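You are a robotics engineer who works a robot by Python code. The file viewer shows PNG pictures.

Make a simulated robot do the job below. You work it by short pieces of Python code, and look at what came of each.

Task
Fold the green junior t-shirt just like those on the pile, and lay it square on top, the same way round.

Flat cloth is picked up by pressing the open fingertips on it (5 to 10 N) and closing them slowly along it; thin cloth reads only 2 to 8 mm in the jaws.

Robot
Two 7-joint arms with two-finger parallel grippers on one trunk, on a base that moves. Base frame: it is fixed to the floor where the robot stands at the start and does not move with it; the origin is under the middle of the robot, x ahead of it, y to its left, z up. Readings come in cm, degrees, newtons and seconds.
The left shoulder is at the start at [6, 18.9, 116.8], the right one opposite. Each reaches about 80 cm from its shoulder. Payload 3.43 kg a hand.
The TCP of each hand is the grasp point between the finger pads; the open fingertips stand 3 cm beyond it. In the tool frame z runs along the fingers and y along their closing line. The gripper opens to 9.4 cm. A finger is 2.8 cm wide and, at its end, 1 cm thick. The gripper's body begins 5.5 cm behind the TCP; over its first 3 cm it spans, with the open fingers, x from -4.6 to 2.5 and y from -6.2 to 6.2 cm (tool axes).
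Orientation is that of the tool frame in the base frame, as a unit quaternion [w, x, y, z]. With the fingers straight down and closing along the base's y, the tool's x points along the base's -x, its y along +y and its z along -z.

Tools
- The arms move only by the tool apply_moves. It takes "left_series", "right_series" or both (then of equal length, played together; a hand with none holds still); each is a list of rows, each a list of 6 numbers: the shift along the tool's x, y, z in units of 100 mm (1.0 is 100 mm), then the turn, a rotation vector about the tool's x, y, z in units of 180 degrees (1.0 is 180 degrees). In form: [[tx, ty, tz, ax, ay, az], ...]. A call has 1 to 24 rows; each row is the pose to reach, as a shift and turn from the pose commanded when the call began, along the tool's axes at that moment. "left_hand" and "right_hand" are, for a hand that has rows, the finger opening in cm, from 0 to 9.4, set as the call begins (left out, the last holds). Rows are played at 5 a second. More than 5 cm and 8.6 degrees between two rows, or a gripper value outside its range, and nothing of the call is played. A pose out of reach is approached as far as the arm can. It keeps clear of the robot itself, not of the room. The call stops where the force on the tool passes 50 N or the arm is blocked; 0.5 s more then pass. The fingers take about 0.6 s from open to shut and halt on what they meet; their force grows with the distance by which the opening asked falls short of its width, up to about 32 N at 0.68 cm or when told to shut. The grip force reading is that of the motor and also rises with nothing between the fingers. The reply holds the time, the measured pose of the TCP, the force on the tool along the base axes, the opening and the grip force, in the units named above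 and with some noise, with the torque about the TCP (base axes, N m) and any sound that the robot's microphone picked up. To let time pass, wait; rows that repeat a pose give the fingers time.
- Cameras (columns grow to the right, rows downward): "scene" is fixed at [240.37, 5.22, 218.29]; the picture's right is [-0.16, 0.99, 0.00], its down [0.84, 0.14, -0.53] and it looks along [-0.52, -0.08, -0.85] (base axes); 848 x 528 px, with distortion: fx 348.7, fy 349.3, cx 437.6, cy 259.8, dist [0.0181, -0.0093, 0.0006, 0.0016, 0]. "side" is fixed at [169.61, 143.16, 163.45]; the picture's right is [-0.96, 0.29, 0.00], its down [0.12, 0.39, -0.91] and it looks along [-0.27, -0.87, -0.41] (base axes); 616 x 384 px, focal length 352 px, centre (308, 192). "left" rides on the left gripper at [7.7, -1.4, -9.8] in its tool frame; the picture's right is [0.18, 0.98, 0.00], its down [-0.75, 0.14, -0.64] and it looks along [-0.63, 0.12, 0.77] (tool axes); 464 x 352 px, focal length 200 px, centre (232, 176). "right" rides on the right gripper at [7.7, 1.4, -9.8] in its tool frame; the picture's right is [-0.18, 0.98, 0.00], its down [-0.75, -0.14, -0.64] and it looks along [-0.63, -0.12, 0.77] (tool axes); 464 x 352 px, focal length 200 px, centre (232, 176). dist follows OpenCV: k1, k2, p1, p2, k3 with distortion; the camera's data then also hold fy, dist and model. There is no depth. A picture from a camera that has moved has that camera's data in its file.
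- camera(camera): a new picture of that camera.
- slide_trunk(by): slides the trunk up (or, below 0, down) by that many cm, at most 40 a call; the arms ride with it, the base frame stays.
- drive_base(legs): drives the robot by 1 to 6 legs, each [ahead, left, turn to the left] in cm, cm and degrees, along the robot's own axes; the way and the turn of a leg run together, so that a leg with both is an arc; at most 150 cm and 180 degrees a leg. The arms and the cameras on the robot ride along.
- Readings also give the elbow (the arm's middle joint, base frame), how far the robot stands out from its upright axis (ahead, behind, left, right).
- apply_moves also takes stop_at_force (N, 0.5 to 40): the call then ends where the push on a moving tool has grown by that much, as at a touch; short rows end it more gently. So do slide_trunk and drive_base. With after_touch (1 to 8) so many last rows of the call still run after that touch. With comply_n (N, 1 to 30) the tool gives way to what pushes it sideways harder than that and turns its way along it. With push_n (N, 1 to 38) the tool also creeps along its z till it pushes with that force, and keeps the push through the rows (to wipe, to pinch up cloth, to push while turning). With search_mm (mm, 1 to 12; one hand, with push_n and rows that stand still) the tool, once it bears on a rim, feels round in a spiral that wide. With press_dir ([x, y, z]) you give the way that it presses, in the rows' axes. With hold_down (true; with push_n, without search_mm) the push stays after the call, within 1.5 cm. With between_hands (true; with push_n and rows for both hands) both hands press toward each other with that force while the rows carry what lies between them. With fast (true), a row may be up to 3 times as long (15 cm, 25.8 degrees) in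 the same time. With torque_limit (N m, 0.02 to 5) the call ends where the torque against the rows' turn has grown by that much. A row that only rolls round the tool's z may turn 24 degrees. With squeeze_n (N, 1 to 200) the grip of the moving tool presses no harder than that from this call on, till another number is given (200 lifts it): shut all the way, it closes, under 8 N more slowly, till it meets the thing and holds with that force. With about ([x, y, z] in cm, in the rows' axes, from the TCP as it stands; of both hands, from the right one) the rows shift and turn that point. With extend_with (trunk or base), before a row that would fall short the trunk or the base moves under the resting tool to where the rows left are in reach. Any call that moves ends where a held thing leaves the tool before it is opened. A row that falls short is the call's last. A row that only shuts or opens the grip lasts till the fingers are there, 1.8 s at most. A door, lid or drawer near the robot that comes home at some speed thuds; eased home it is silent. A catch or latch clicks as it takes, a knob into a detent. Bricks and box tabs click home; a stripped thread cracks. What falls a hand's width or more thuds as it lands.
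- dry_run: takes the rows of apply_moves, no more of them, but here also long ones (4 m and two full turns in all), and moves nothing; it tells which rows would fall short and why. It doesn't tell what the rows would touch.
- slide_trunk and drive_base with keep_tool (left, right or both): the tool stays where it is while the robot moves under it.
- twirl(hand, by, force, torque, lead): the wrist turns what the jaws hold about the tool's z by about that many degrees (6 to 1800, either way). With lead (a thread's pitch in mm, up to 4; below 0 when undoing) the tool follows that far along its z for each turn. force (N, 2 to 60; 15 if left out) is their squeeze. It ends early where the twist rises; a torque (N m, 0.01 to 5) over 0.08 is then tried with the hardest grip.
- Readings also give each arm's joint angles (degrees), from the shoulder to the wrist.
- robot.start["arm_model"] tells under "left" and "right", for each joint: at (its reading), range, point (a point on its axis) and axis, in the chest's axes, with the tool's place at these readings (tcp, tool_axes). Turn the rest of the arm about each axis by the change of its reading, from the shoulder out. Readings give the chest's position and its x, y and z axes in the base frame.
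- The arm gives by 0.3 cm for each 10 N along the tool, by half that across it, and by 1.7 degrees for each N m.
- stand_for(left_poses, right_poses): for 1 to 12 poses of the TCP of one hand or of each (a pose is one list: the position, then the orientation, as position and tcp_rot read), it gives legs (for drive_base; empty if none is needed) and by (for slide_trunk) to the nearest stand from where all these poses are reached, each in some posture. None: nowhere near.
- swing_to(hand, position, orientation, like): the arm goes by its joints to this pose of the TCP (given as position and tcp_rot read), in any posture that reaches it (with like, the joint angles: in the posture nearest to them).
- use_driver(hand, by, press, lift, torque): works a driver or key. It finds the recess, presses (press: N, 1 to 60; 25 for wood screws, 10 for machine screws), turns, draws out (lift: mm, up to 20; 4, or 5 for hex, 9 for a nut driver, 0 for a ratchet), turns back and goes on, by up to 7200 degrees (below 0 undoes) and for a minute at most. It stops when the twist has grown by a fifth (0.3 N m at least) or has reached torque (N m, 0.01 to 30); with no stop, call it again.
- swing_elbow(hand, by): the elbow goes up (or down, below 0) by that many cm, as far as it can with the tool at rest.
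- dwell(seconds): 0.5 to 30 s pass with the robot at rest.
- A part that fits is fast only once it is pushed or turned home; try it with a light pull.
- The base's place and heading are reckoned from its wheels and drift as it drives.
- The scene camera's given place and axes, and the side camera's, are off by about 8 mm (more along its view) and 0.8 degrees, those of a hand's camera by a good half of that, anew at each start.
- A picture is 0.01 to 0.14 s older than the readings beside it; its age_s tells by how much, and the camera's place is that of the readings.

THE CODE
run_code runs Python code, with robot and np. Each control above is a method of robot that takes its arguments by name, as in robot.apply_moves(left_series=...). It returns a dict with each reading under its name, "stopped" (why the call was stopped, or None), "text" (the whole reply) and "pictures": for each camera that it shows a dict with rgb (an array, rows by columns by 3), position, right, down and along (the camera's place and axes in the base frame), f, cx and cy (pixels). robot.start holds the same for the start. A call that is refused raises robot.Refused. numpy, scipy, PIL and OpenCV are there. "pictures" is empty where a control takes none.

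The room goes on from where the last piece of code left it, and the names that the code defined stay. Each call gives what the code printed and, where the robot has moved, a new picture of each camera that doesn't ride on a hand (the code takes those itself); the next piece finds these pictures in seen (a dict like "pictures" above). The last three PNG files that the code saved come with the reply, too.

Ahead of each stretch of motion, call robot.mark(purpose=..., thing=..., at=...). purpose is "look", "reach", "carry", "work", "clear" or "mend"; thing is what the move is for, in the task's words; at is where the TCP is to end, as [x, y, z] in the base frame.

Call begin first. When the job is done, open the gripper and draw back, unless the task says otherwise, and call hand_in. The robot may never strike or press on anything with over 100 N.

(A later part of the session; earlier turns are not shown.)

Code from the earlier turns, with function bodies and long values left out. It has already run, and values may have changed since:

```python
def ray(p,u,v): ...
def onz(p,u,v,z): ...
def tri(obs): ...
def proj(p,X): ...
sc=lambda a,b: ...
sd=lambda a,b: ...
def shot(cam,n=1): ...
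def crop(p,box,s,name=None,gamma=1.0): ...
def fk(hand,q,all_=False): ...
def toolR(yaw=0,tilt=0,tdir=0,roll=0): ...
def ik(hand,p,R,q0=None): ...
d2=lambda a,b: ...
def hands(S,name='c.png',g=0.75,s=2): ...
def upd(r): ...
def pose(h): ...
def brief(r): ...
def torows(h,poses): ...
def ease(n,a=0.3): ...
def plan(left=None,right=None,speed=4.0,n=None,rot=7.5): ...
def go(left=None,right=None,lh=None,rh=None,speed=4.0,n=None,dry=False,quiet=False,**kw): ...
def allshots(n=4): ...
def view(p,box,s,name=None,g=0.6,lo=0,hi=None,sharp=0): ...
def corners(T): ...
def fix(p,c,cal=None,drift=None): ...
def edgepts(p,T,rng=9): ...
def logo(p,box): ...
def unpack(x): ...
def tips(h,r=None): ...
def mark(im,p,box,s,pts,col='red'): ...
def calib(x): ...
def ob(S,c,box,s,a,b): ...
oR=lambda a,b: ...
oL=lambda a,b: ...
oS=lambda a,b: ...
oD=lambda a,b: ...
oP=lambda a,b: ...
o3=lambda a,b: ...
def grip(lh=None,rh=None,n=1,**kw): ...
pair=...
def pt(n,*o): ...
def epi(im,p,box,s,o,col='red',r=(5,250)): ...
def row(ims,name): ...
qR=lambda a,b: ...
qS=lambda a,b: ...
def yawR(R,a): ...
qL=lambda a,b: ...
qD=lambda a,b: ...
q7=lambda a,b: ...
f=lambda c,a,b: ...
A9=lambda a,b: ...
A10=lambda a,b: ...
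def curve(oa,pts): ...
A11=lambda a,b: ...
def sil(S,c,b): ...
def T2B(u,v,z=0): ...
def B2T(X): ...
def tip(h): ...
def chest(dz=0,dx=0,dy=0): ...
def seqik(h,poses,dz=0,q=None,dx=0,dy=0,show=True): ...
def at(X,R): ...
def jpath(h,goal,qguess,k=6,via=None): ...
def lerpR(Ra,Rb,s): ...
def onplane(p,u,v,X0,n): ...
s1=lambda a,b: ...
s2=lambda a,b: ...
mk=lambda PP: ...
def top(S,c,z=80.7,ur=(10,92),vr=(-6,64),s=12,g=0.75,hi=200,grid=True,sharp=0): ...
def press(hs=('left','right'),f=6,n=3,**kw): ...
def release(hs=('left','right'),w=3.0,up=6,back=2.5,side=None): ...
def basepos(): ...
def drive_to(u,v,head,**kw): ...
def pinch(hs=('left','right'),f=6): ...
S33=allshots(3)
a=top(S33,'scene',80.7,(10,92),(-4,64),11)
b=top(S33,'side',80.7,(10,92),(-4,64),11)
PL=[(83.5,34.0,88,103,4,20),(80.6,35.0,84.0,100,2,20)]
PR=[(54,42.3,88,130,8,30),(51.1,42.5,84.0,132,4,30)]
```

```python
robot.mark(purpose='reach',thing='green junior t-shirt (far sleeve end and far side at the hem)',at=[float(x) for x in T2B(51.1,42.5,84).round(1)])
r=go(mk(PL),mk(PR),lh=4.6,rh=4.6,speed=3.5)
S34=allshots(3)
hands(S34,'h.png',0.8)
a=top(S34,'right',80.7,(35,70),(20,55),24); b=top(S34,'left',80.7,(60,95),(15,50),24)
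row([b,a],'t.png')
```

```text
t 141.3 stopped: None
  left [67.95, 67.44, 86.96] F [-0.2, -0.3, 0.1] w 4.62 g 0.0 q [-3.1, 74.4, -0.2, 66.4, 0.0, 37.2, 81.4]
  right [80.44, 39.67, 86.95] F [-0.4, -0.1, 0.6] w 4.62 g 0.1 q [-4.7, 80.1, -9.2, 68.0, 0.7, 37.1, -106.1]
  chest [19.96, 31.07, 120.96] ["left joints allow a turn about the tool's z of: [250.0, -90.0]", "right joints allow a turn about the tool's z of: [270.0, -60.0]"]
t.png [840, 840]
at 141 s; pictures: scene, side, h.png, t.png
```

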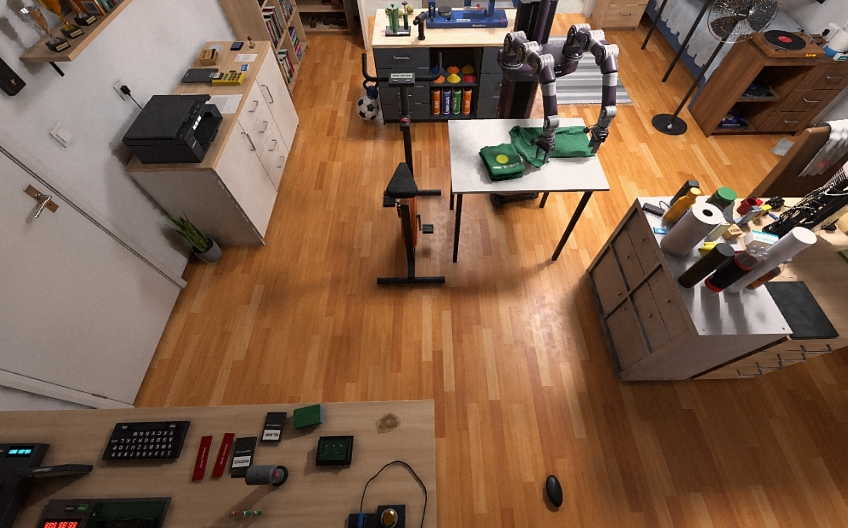

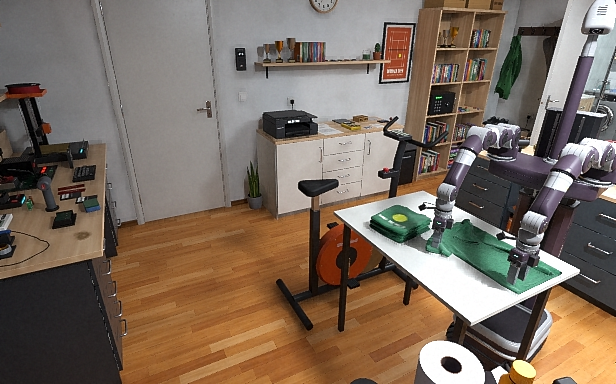

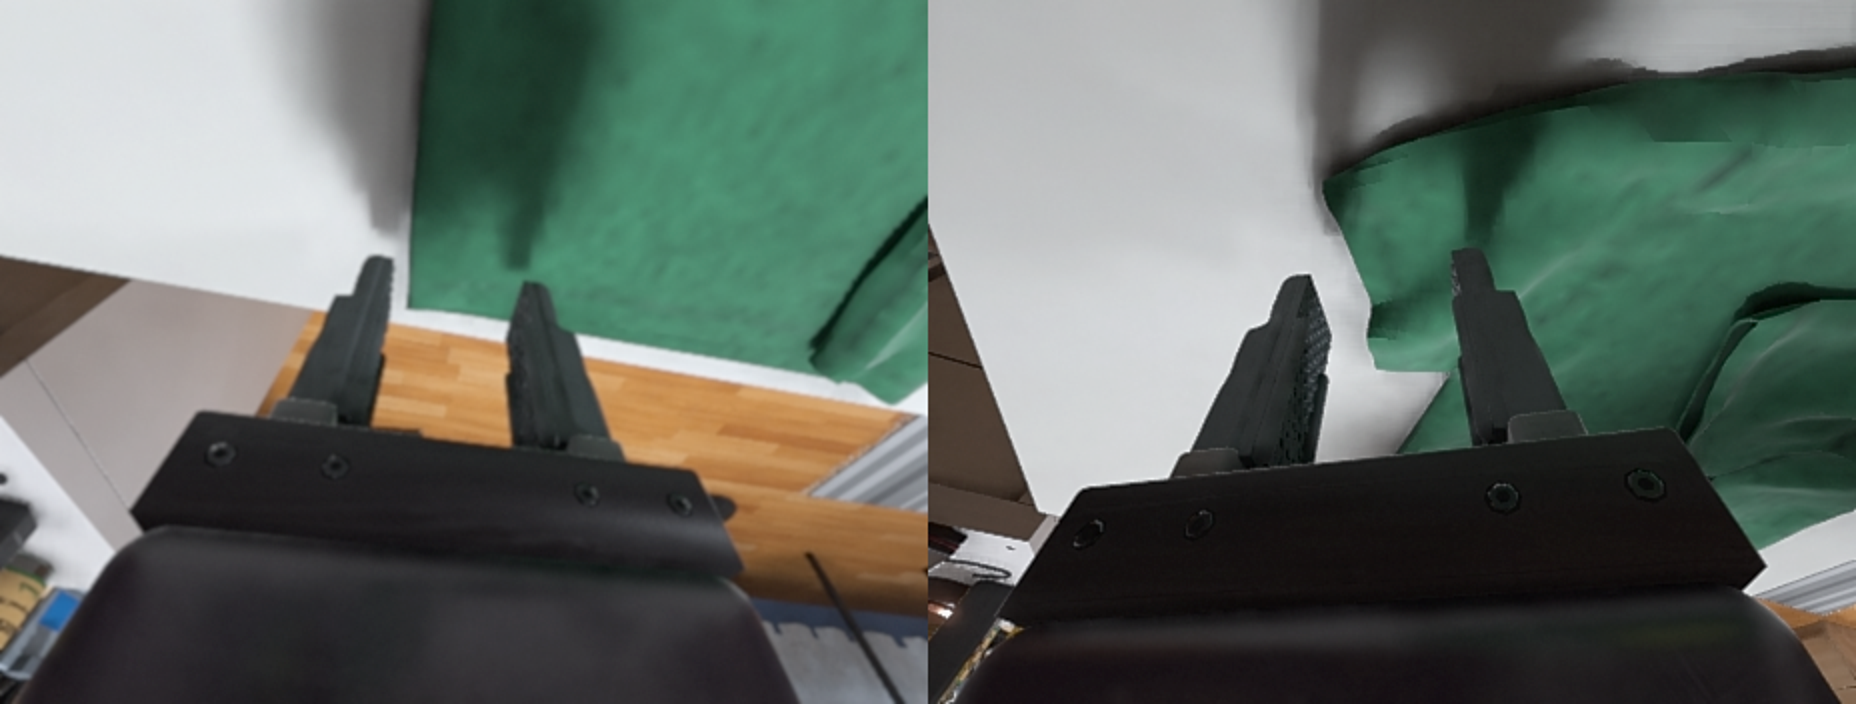

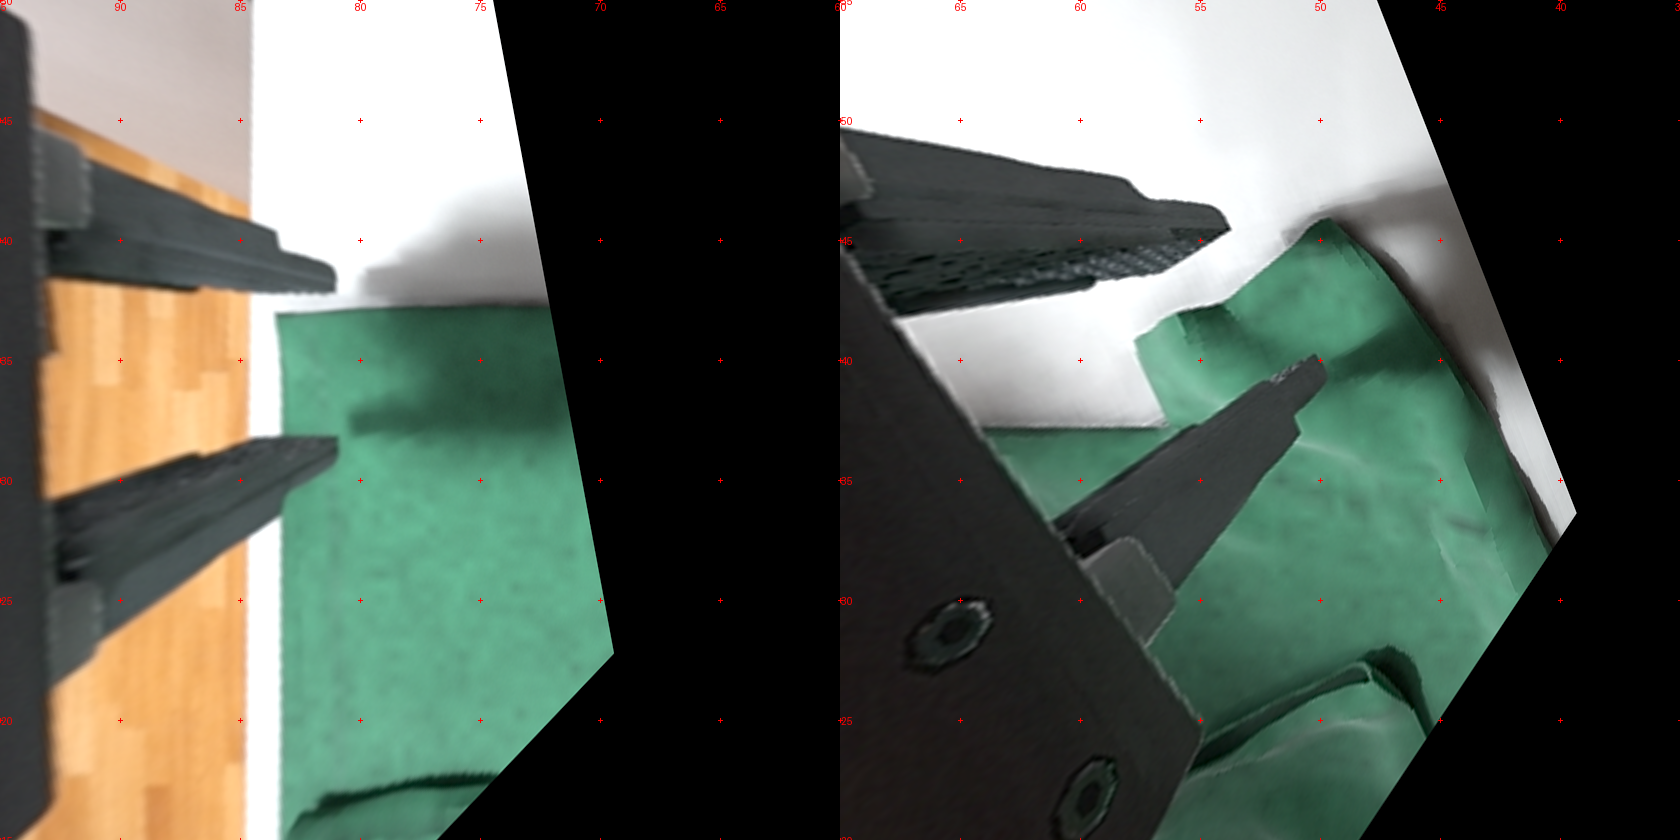

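```python
PL=[(80.8,35.9,81.0,100,0,20)]; PR=[(51.3,42.9,81.0,136,0,30)]
d=go(mk(PL),mk(PR),dry=True)
if 'every row' in d['text']:
    r=go(mk(PL),mk(PR),speed=1.6,quiet=True)
    robot.mark(purpose='work',thing='green junior t-shirt (pinch up the far side)',at=[float(x) for x in T2B(51.3,42.9,83.4).round(1)])
    r=pinch()
    S35=allshots(3)
    hands(S35,'h.png',0.8)
    a=top(S35,'scene',80.7,(25,92),(-2,58),13); b=top(S35,'side',80.7,(25,92),(-2,58),13)
    row([a,b],'t2.png')
```

```text
2 rows: every row is in reach
t 144.3 stopped: None
  left [68.84, 67.73, 83.53] F [-0.5, -0.9, 6.1] w 4.62 g 0.3 q [-3.2, 84.8, -2.9, 54.2, -0.4, 44.0, 81.9]
  right [80.9, 40.03, 83.59] F [-0.1, -0.2, 5.5] w 4.62 g 0.0 q [-5.0, 91.0, -11.1, 52.9, -0.1, 47.2, -109.3]
  chest [19.9, 31.01, 120.98] ["left joints allow a turn about the tool's z of: [250.0, -90.0]", "right joints allow a turn about the tool's z of: [280.0, -60.0]"]
  tips [('left', array([80.8, 35.9]), np.float64(80.53)), ('right', array([51.4, 42.9]), np.float64(80.59))]
t 150.5 stopped: None
  left [68.84, 67.74, 83.55] F [-0.7, -0.8, 6.5] w 0.33 g 31.7 q [-3.2, 84.7, -2.8, 54.3, -0.3, 43.8, 81.8]
  right [80.91, 40.05, 83.62] F [-0.9, -0.6, 5.2] w 0.42 g 5.0 q [-5.1, 90.9, -10.9, 52.8, -0.4, 47.1, -109.0]
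  chest [19.87, 31.0, 120.98] ["left joints allow a turn about the tool's z of: [250.0, -90.0]", "right joints allow a turn about the tool's z of: [280.0, -60.0]"]
  tips [('left', array([80.8, 35.9]), np.float64(80.55)), ('right', array([51.4, 42.9]), np.float64(80.62))]
t2.png [871, 871]
at 151 s; pictures: scene, side, h.png, t2.png
```

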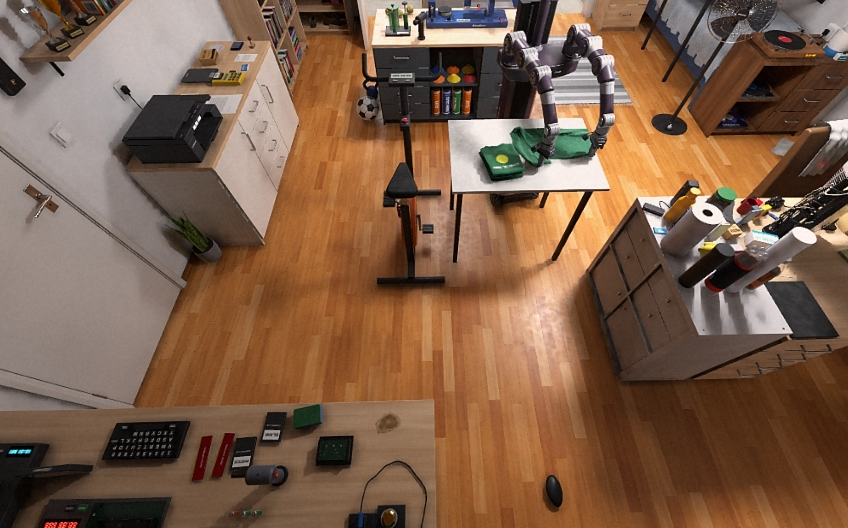

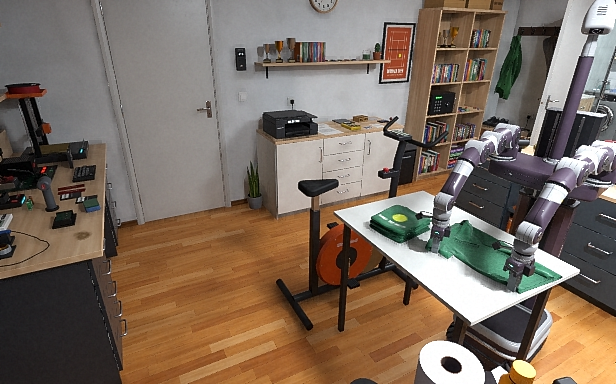

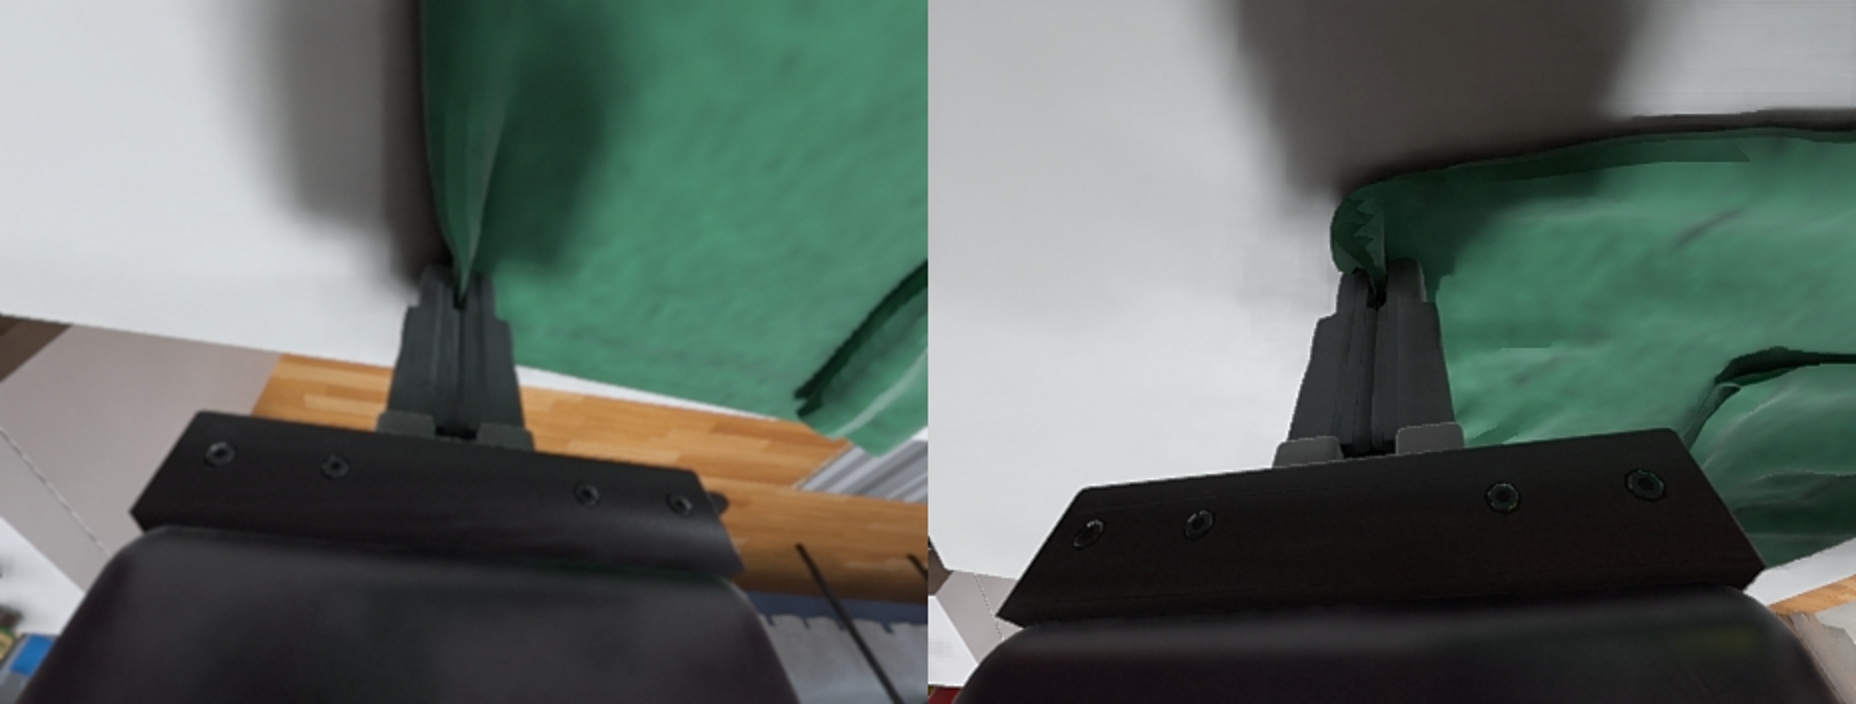

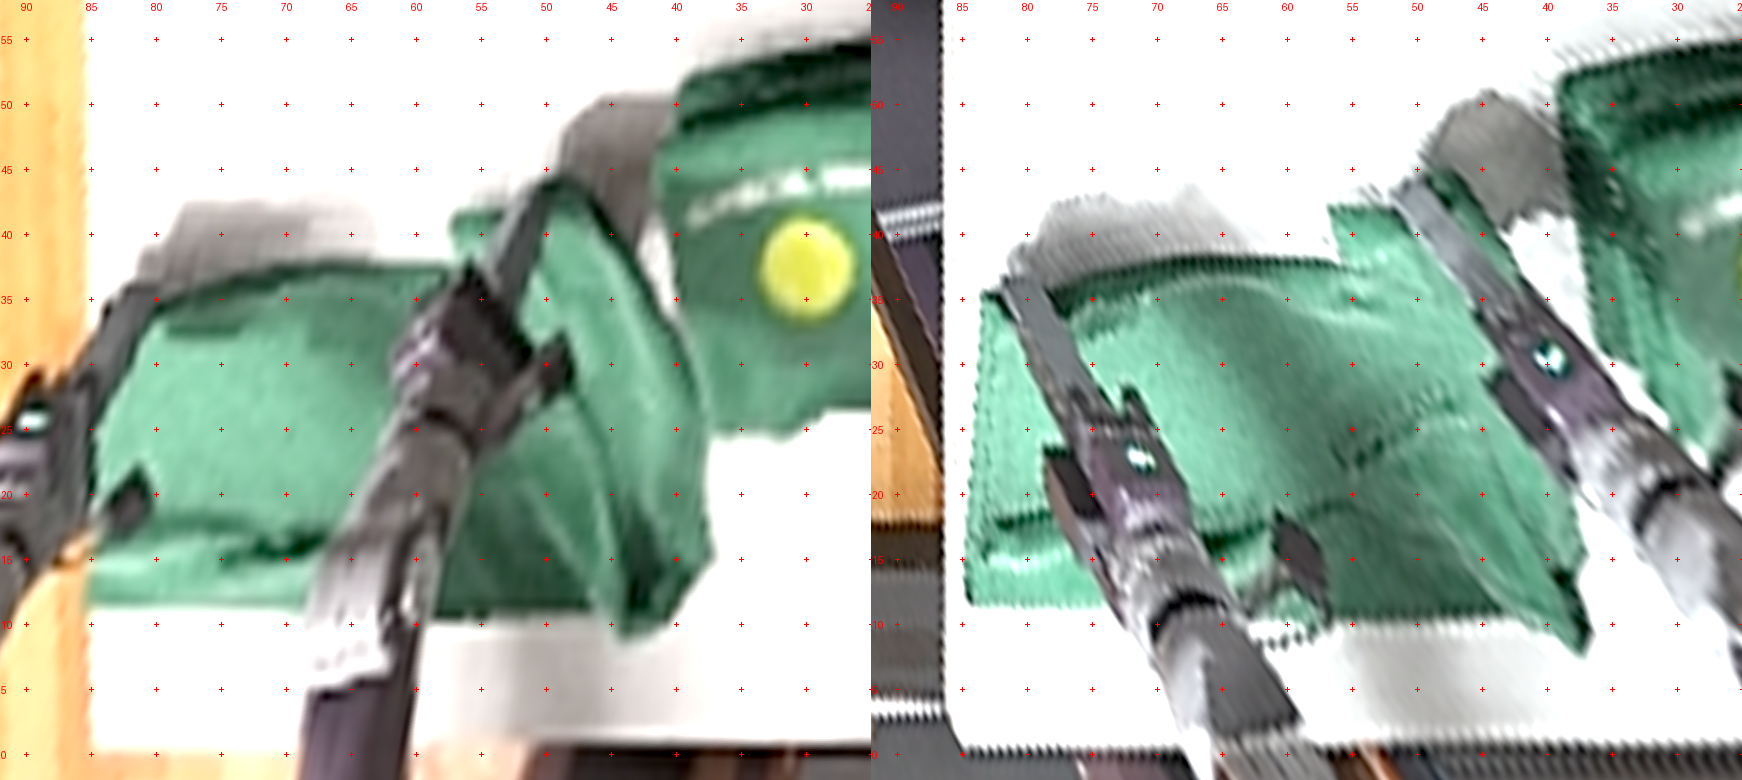

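```python
PR=[(51.2,41.3,85.5,130,3,27),(50.8,36.0,89.8,115,8,29),(50.6,29.5,91.0,98,14,31),(50.8,22.8,88.6,80,20,35),(51.2,18.6,83.6,66,24,39)]
PL=[(80.9,35.3,82.6,100,2,19),(81.0,33.4,84.4,100,7,19),(81.1,31.2,85.0,100,13,20),(81.0,28.9,84.2,100,19,20),(80.9,27.2,82.3,100,24,20)]
seqik('right',mk(PR));seqik('left',mk(PL));
d=go(mk(PL),mk(PR),dry=True,speed=2.6)
```

```text
right [79.2 39.5 88.5] err 0.0 [  -5.   76.   -8.   72.   -0.   37. -103.]
right [73.9 38.1 92.8] err 0.0 [ -7.  58.  -2.  96.  -0.  20. -87.]
right [67.2 36.6 93.9] err 0.0 [ -9.  40.  17. 108.  -5.   1. -62.]
right [60.4 35.4 91.4] err 0.0 [-14.  36.  27. 119.   1. -23. -45.]
right [56.1 34.8 86.3] err 0.0 [-17.  43.  37. 118.   0. -42. -27.]
left [68.1 67.7 85.6] err 0.0 [-3. 78. -0. 63.  0. 38. 81.]
left [66.  67.4 87.4] err 0.0 [-2. 67.  5. 77.  0. 25. 80.]
left [63.5 67.  87.9] err 0.0 [-2. 59. 10. 88.  0. 10. 80.]
left [61.  66.4 87. ] err 0.0 [-1. 56. 15. 96. -2. -6. 81.]
left [59.1 65.9 85. ] err 0.0 [ -1.  56.  20. 100.  -1. -19.  80.]
15 rows: every row is in reach
at 151 s; pictures: scene, side
```

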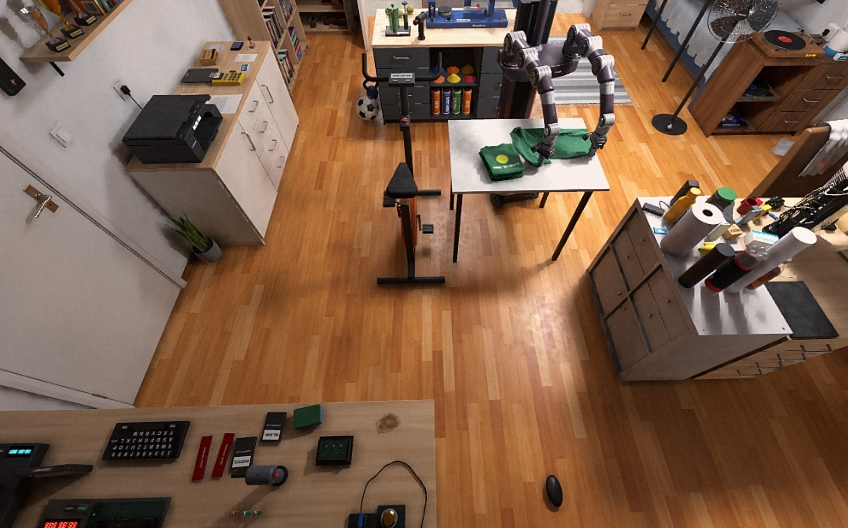

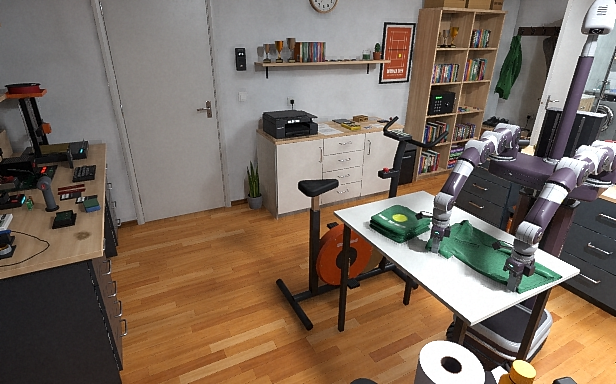

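```python
robot.mark(purpose='work',thing='green junior t-shirt (fold the far side with its sleeve onto the back)',at=[float(x) for x in mk(PR)[-1][0].round(1)])
r=go(mk(PL),mk(PR),speed=2.6)
S36=allshots(3)
hands(S36,'h.png',0.8)
pair(S36,'p.png')
a=top(S36,'scene',80.7,(25,92),(-2,48),13); b=top(S36,'side',80.7,(25,92),(-2,48),13)
row([a,b],'t2.png')
```

```text
t 154.8 stopped: None
  left [59.06, 66.0, 84.76] F [-0.3, 0.1, 0.4] w 0.33 g 32.0 q [-1.1, 53.7, 23.5, 97.3, -0.6, -18.6, 80.1]
  right [56.02, 34.79, 86.06] F [-0.3, -0.2, 0.9] w 0.42 g 4.8 q [-17.1, 49.1, 27.5, 123.9, -0.3, -44.6, -26.8]
  chest [19.85, 31.05, 120.66] ["left joints allow a turn about the tool's z of: [250.0, -90.0]", "right joints allow a turn about the tool's z of: [200.0, -140.0]"]
t2.png [871, 871]
at 155 s; pictures: scene, side, h.png, p.png, t2.png
```

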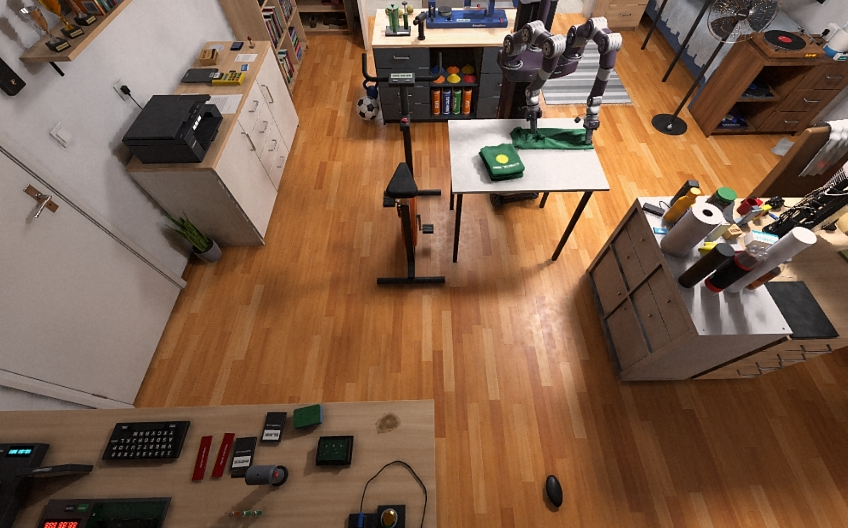

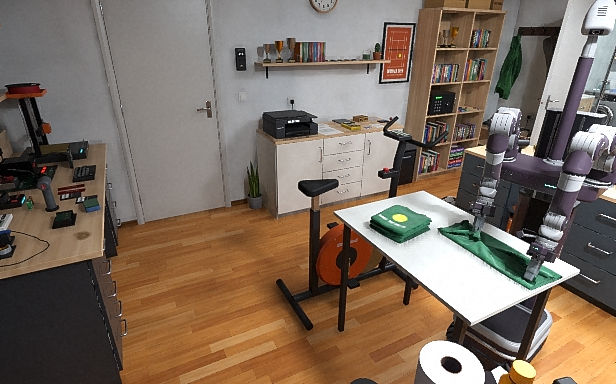

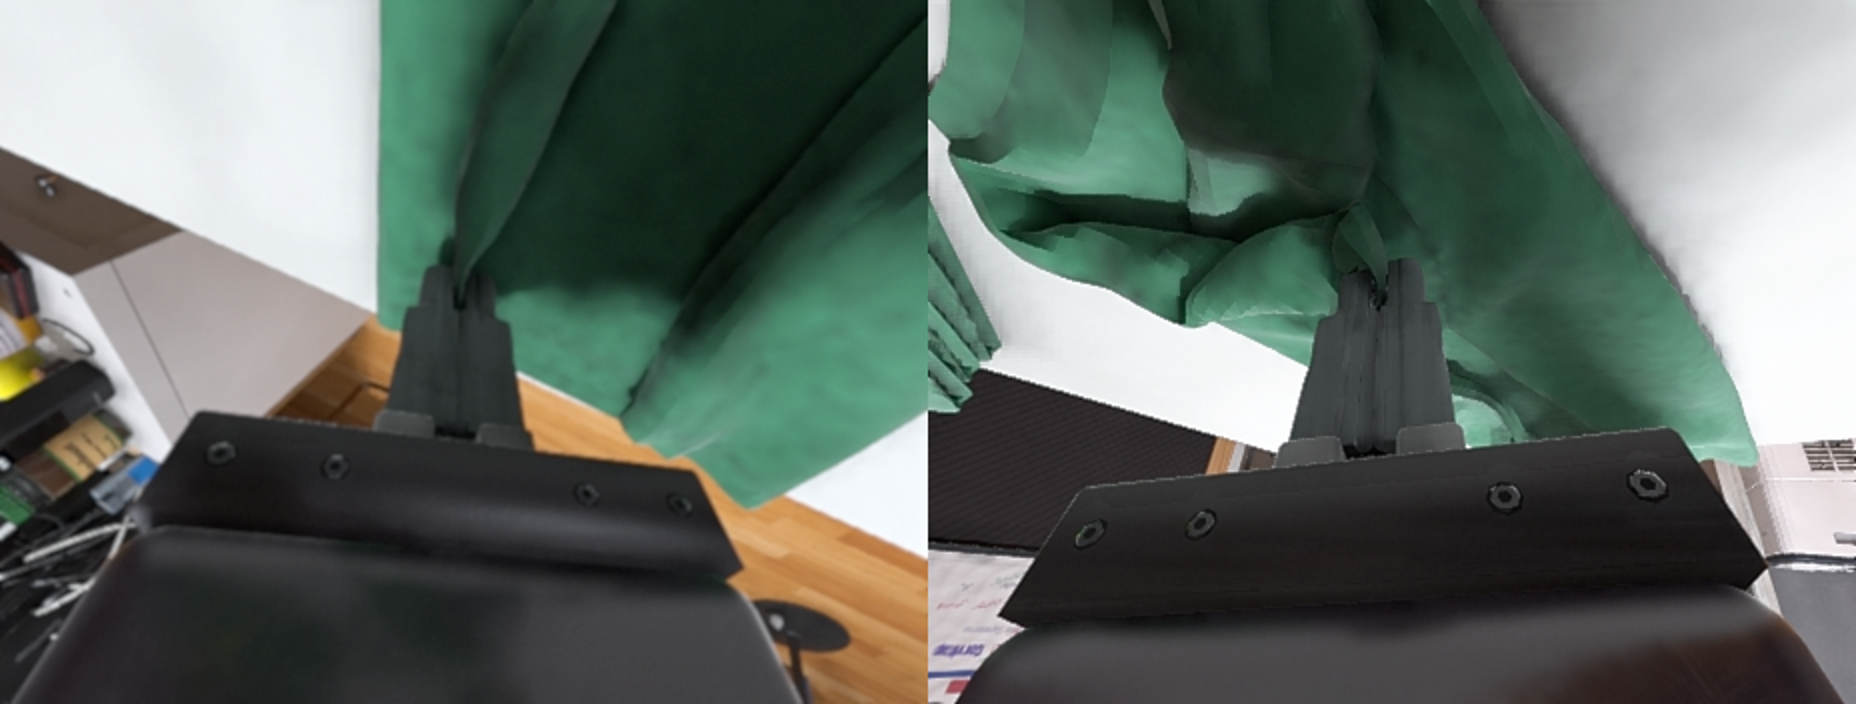

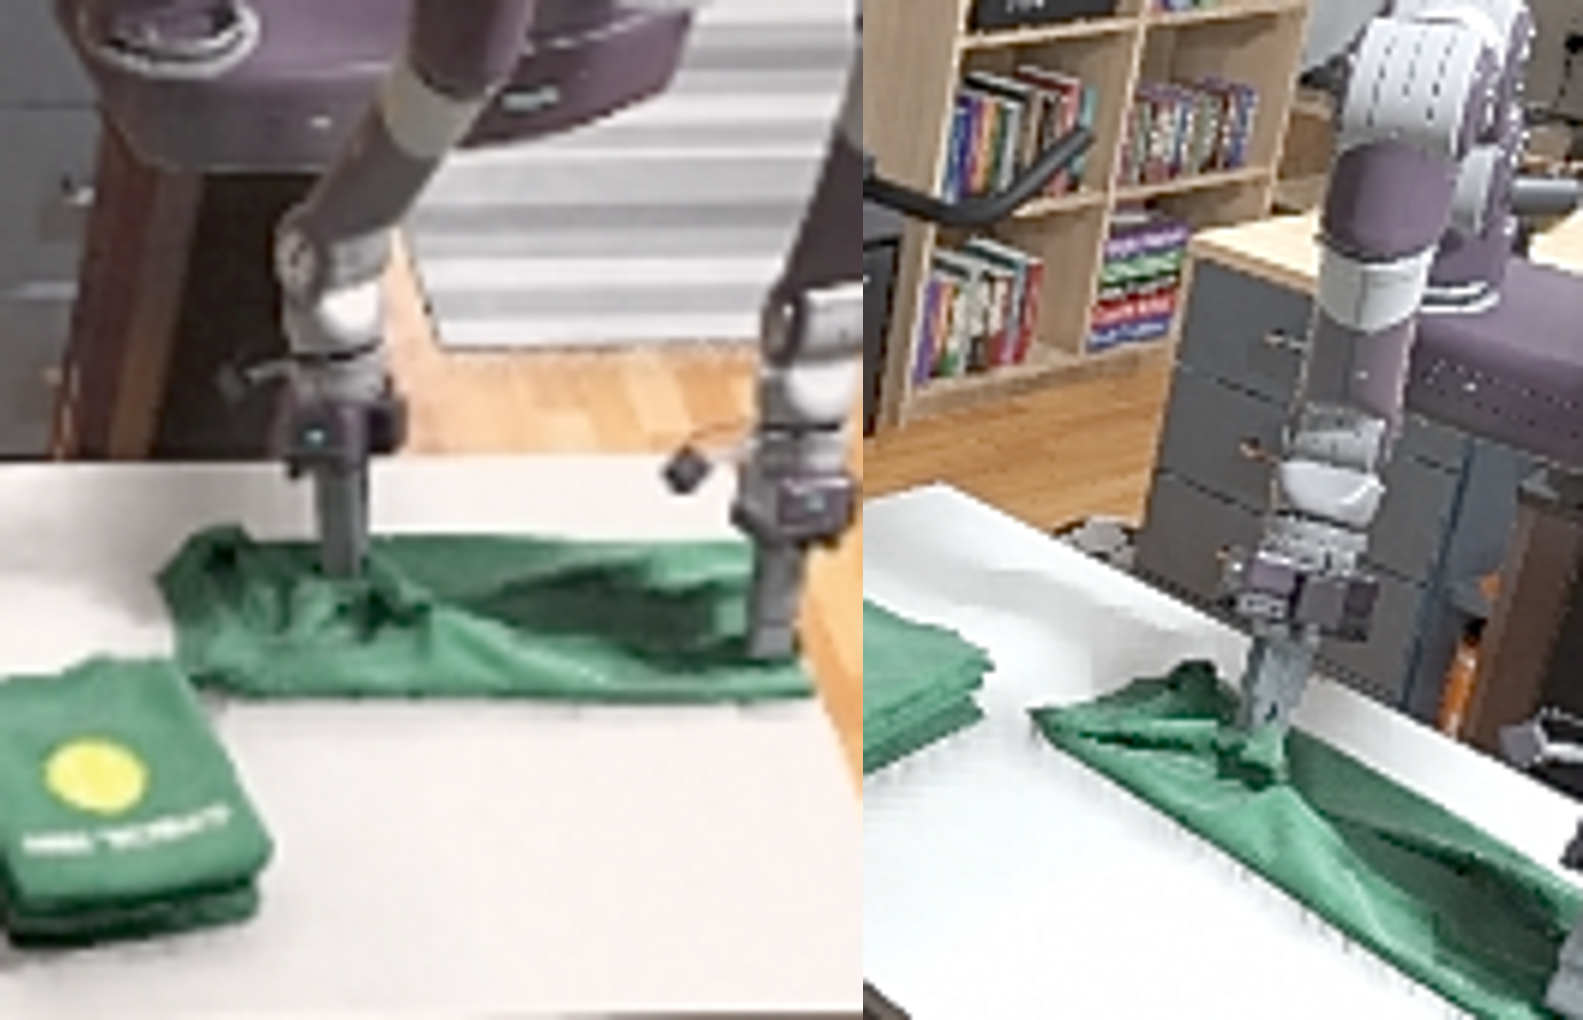

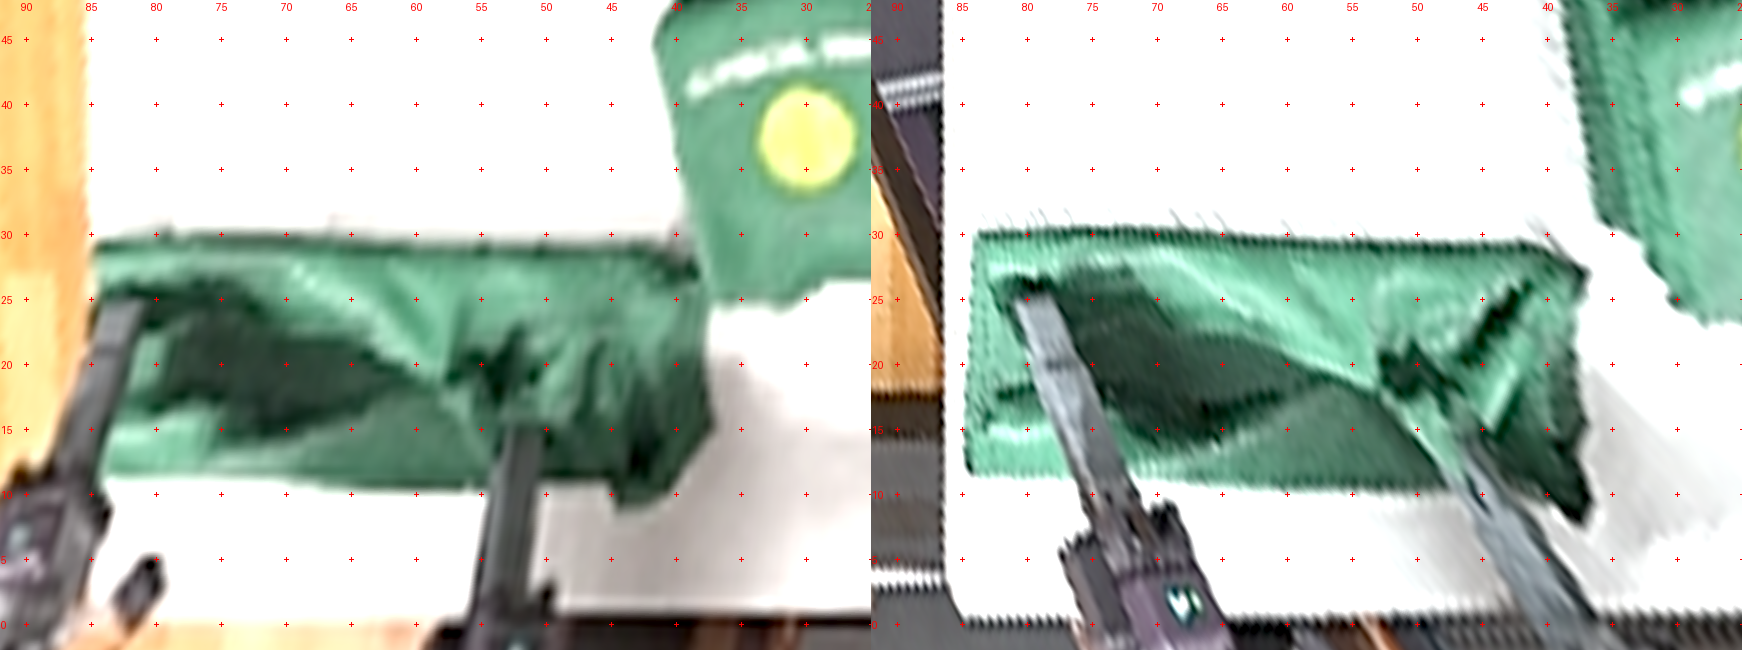

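```python
S36b=allshots(6)
view(S36b['right'],(0,0,464,260),4,'a.png',g=0.6,hi=200)
i1=view(S36b['scene'],(505,120,560,158),16,None,g=0.7,hi=200,sharp=0.8); i2=view(S36b['side'],(432,205,502,255),12.2,None,g=0.7,hi=200)
row([i1,i2],'b.png')
```

```text
b.png [880, 854]
at 155 s; pictures: a.png, b.png
```

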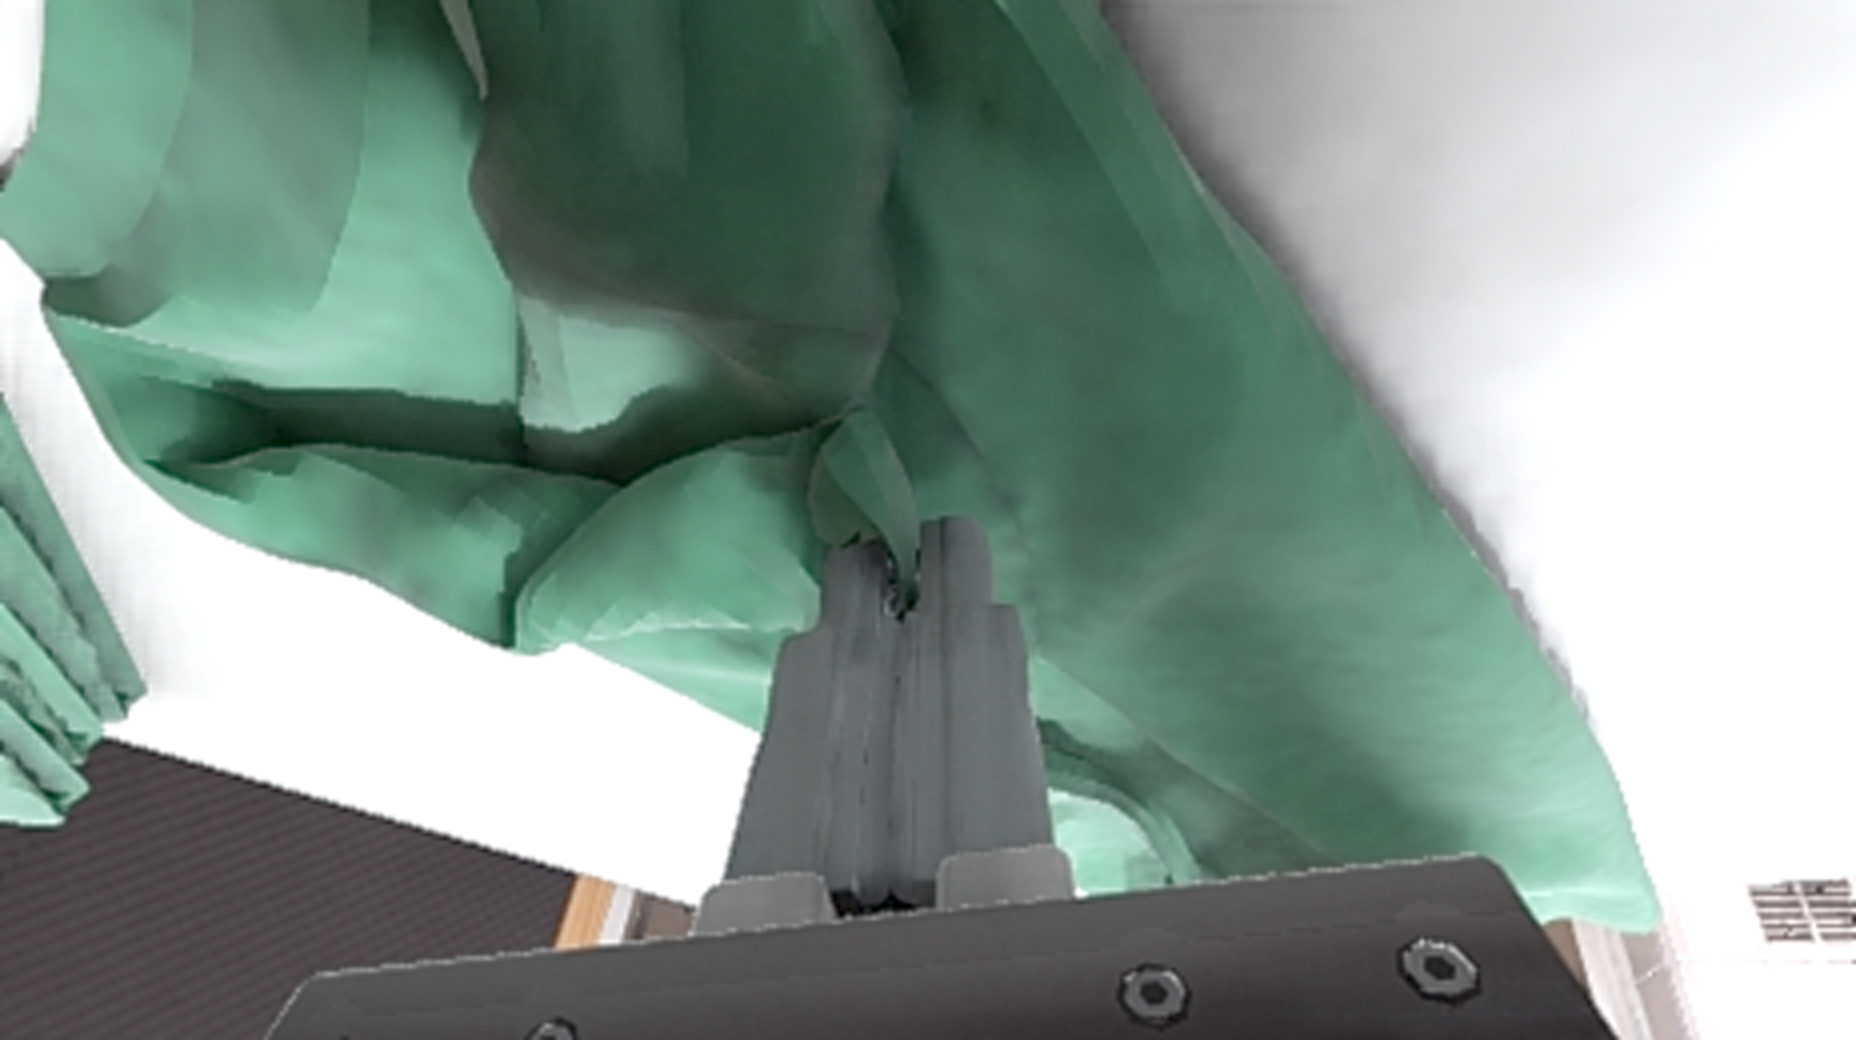

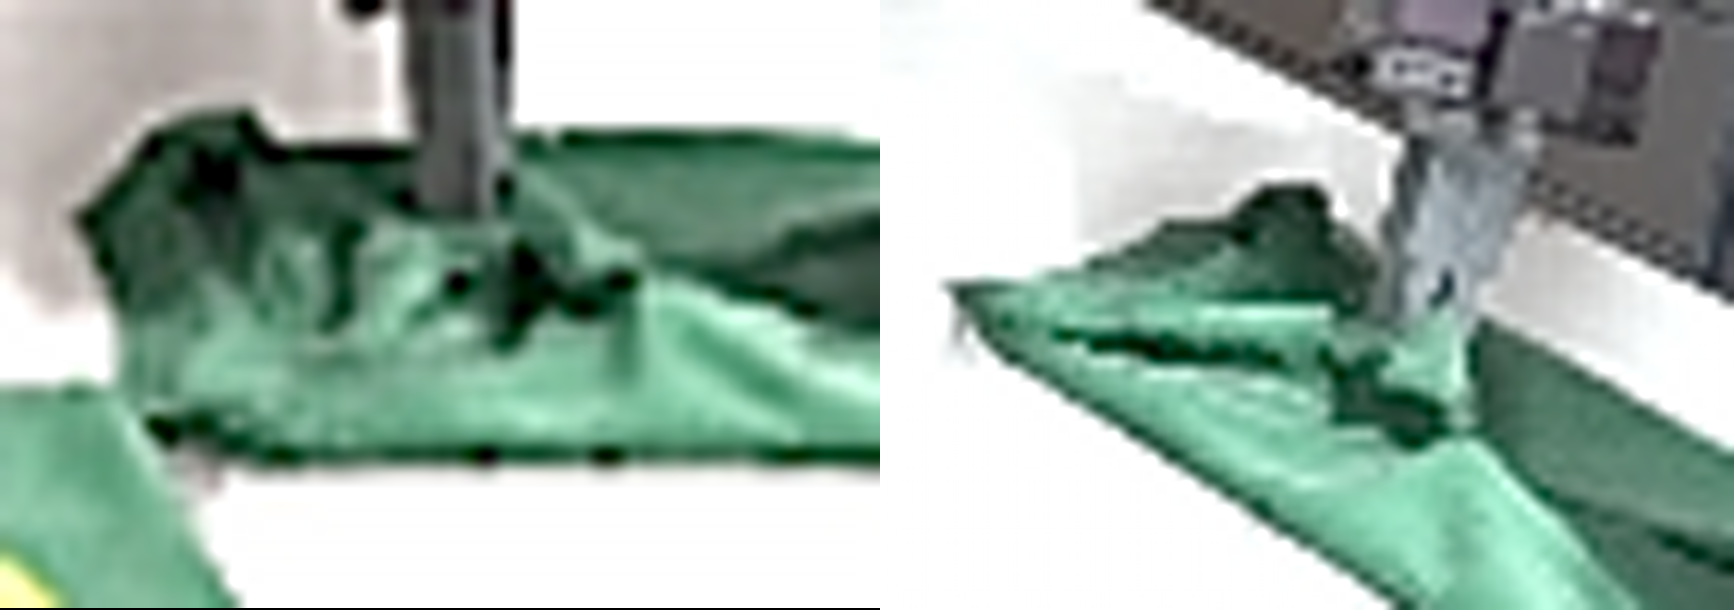

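```python
PR=[(51.9,16.0,82.7,66,26,41)]; PL=[(81.0,27.1,81.7,100,26,20)]
d=go(mk(PL),mk(PR),dry=True,speed=1.2)
if 'every row' in d['text']:
    robot.mark(purpose='work',thing='green junior t-shirt (lay the far sleeve flat on the back)',at=[float(x) for x in mk(PR)[-1][0].round(1)])
    r=go(mk(PL),mk(PR),speed=1.2)
    S37=allshots(5)
    hands(S37,'h.png',0.65)
    i1=view(S37['scene'],(505,120,600,158),11,None,g=0.7,hi=200,sharp=0.8); i2=view(S37['side'],(432,205,552,295),6.5,None,g=0.7,hi=200)
    row([i1,i2],'b.png')
    a=top(S37,'scene',80.7,(25,92),(-2,48),13); b=top(S37,'side',80.7,(25,92),(-2,48),13)
    row([a,b],'t2.png')
```

```text
3 rows: every row is in reach
t 155.9 stopped: None
  left [58.88, 65.9, 84.43] F [-0.2, -0.1, 0.5] w 0.33 g 32.8 q [-1.0, 53.9, 24.8, 97.8, -1.1, -22.8, 80.0]
  right [53.38, 34.84, 85.34] F [-0.7, -0.2, 0.4] w 0.42 g 4.5 q [-21.3, 50.5, 31.4, 124.7, 1.1, -52.7, -24.0]
  chest [19.83, 31.05, 120.65] ["left joints allow a turn about the tool's z of: [250.0, -90.0]", "right joints allow a turn about the tool's z of: [190.0, -140.0]"]
b.png [1045, 780]
t2.png [871, 871]
at 156 s; pictures: scene, side, h.png, b.png, t2.png
```

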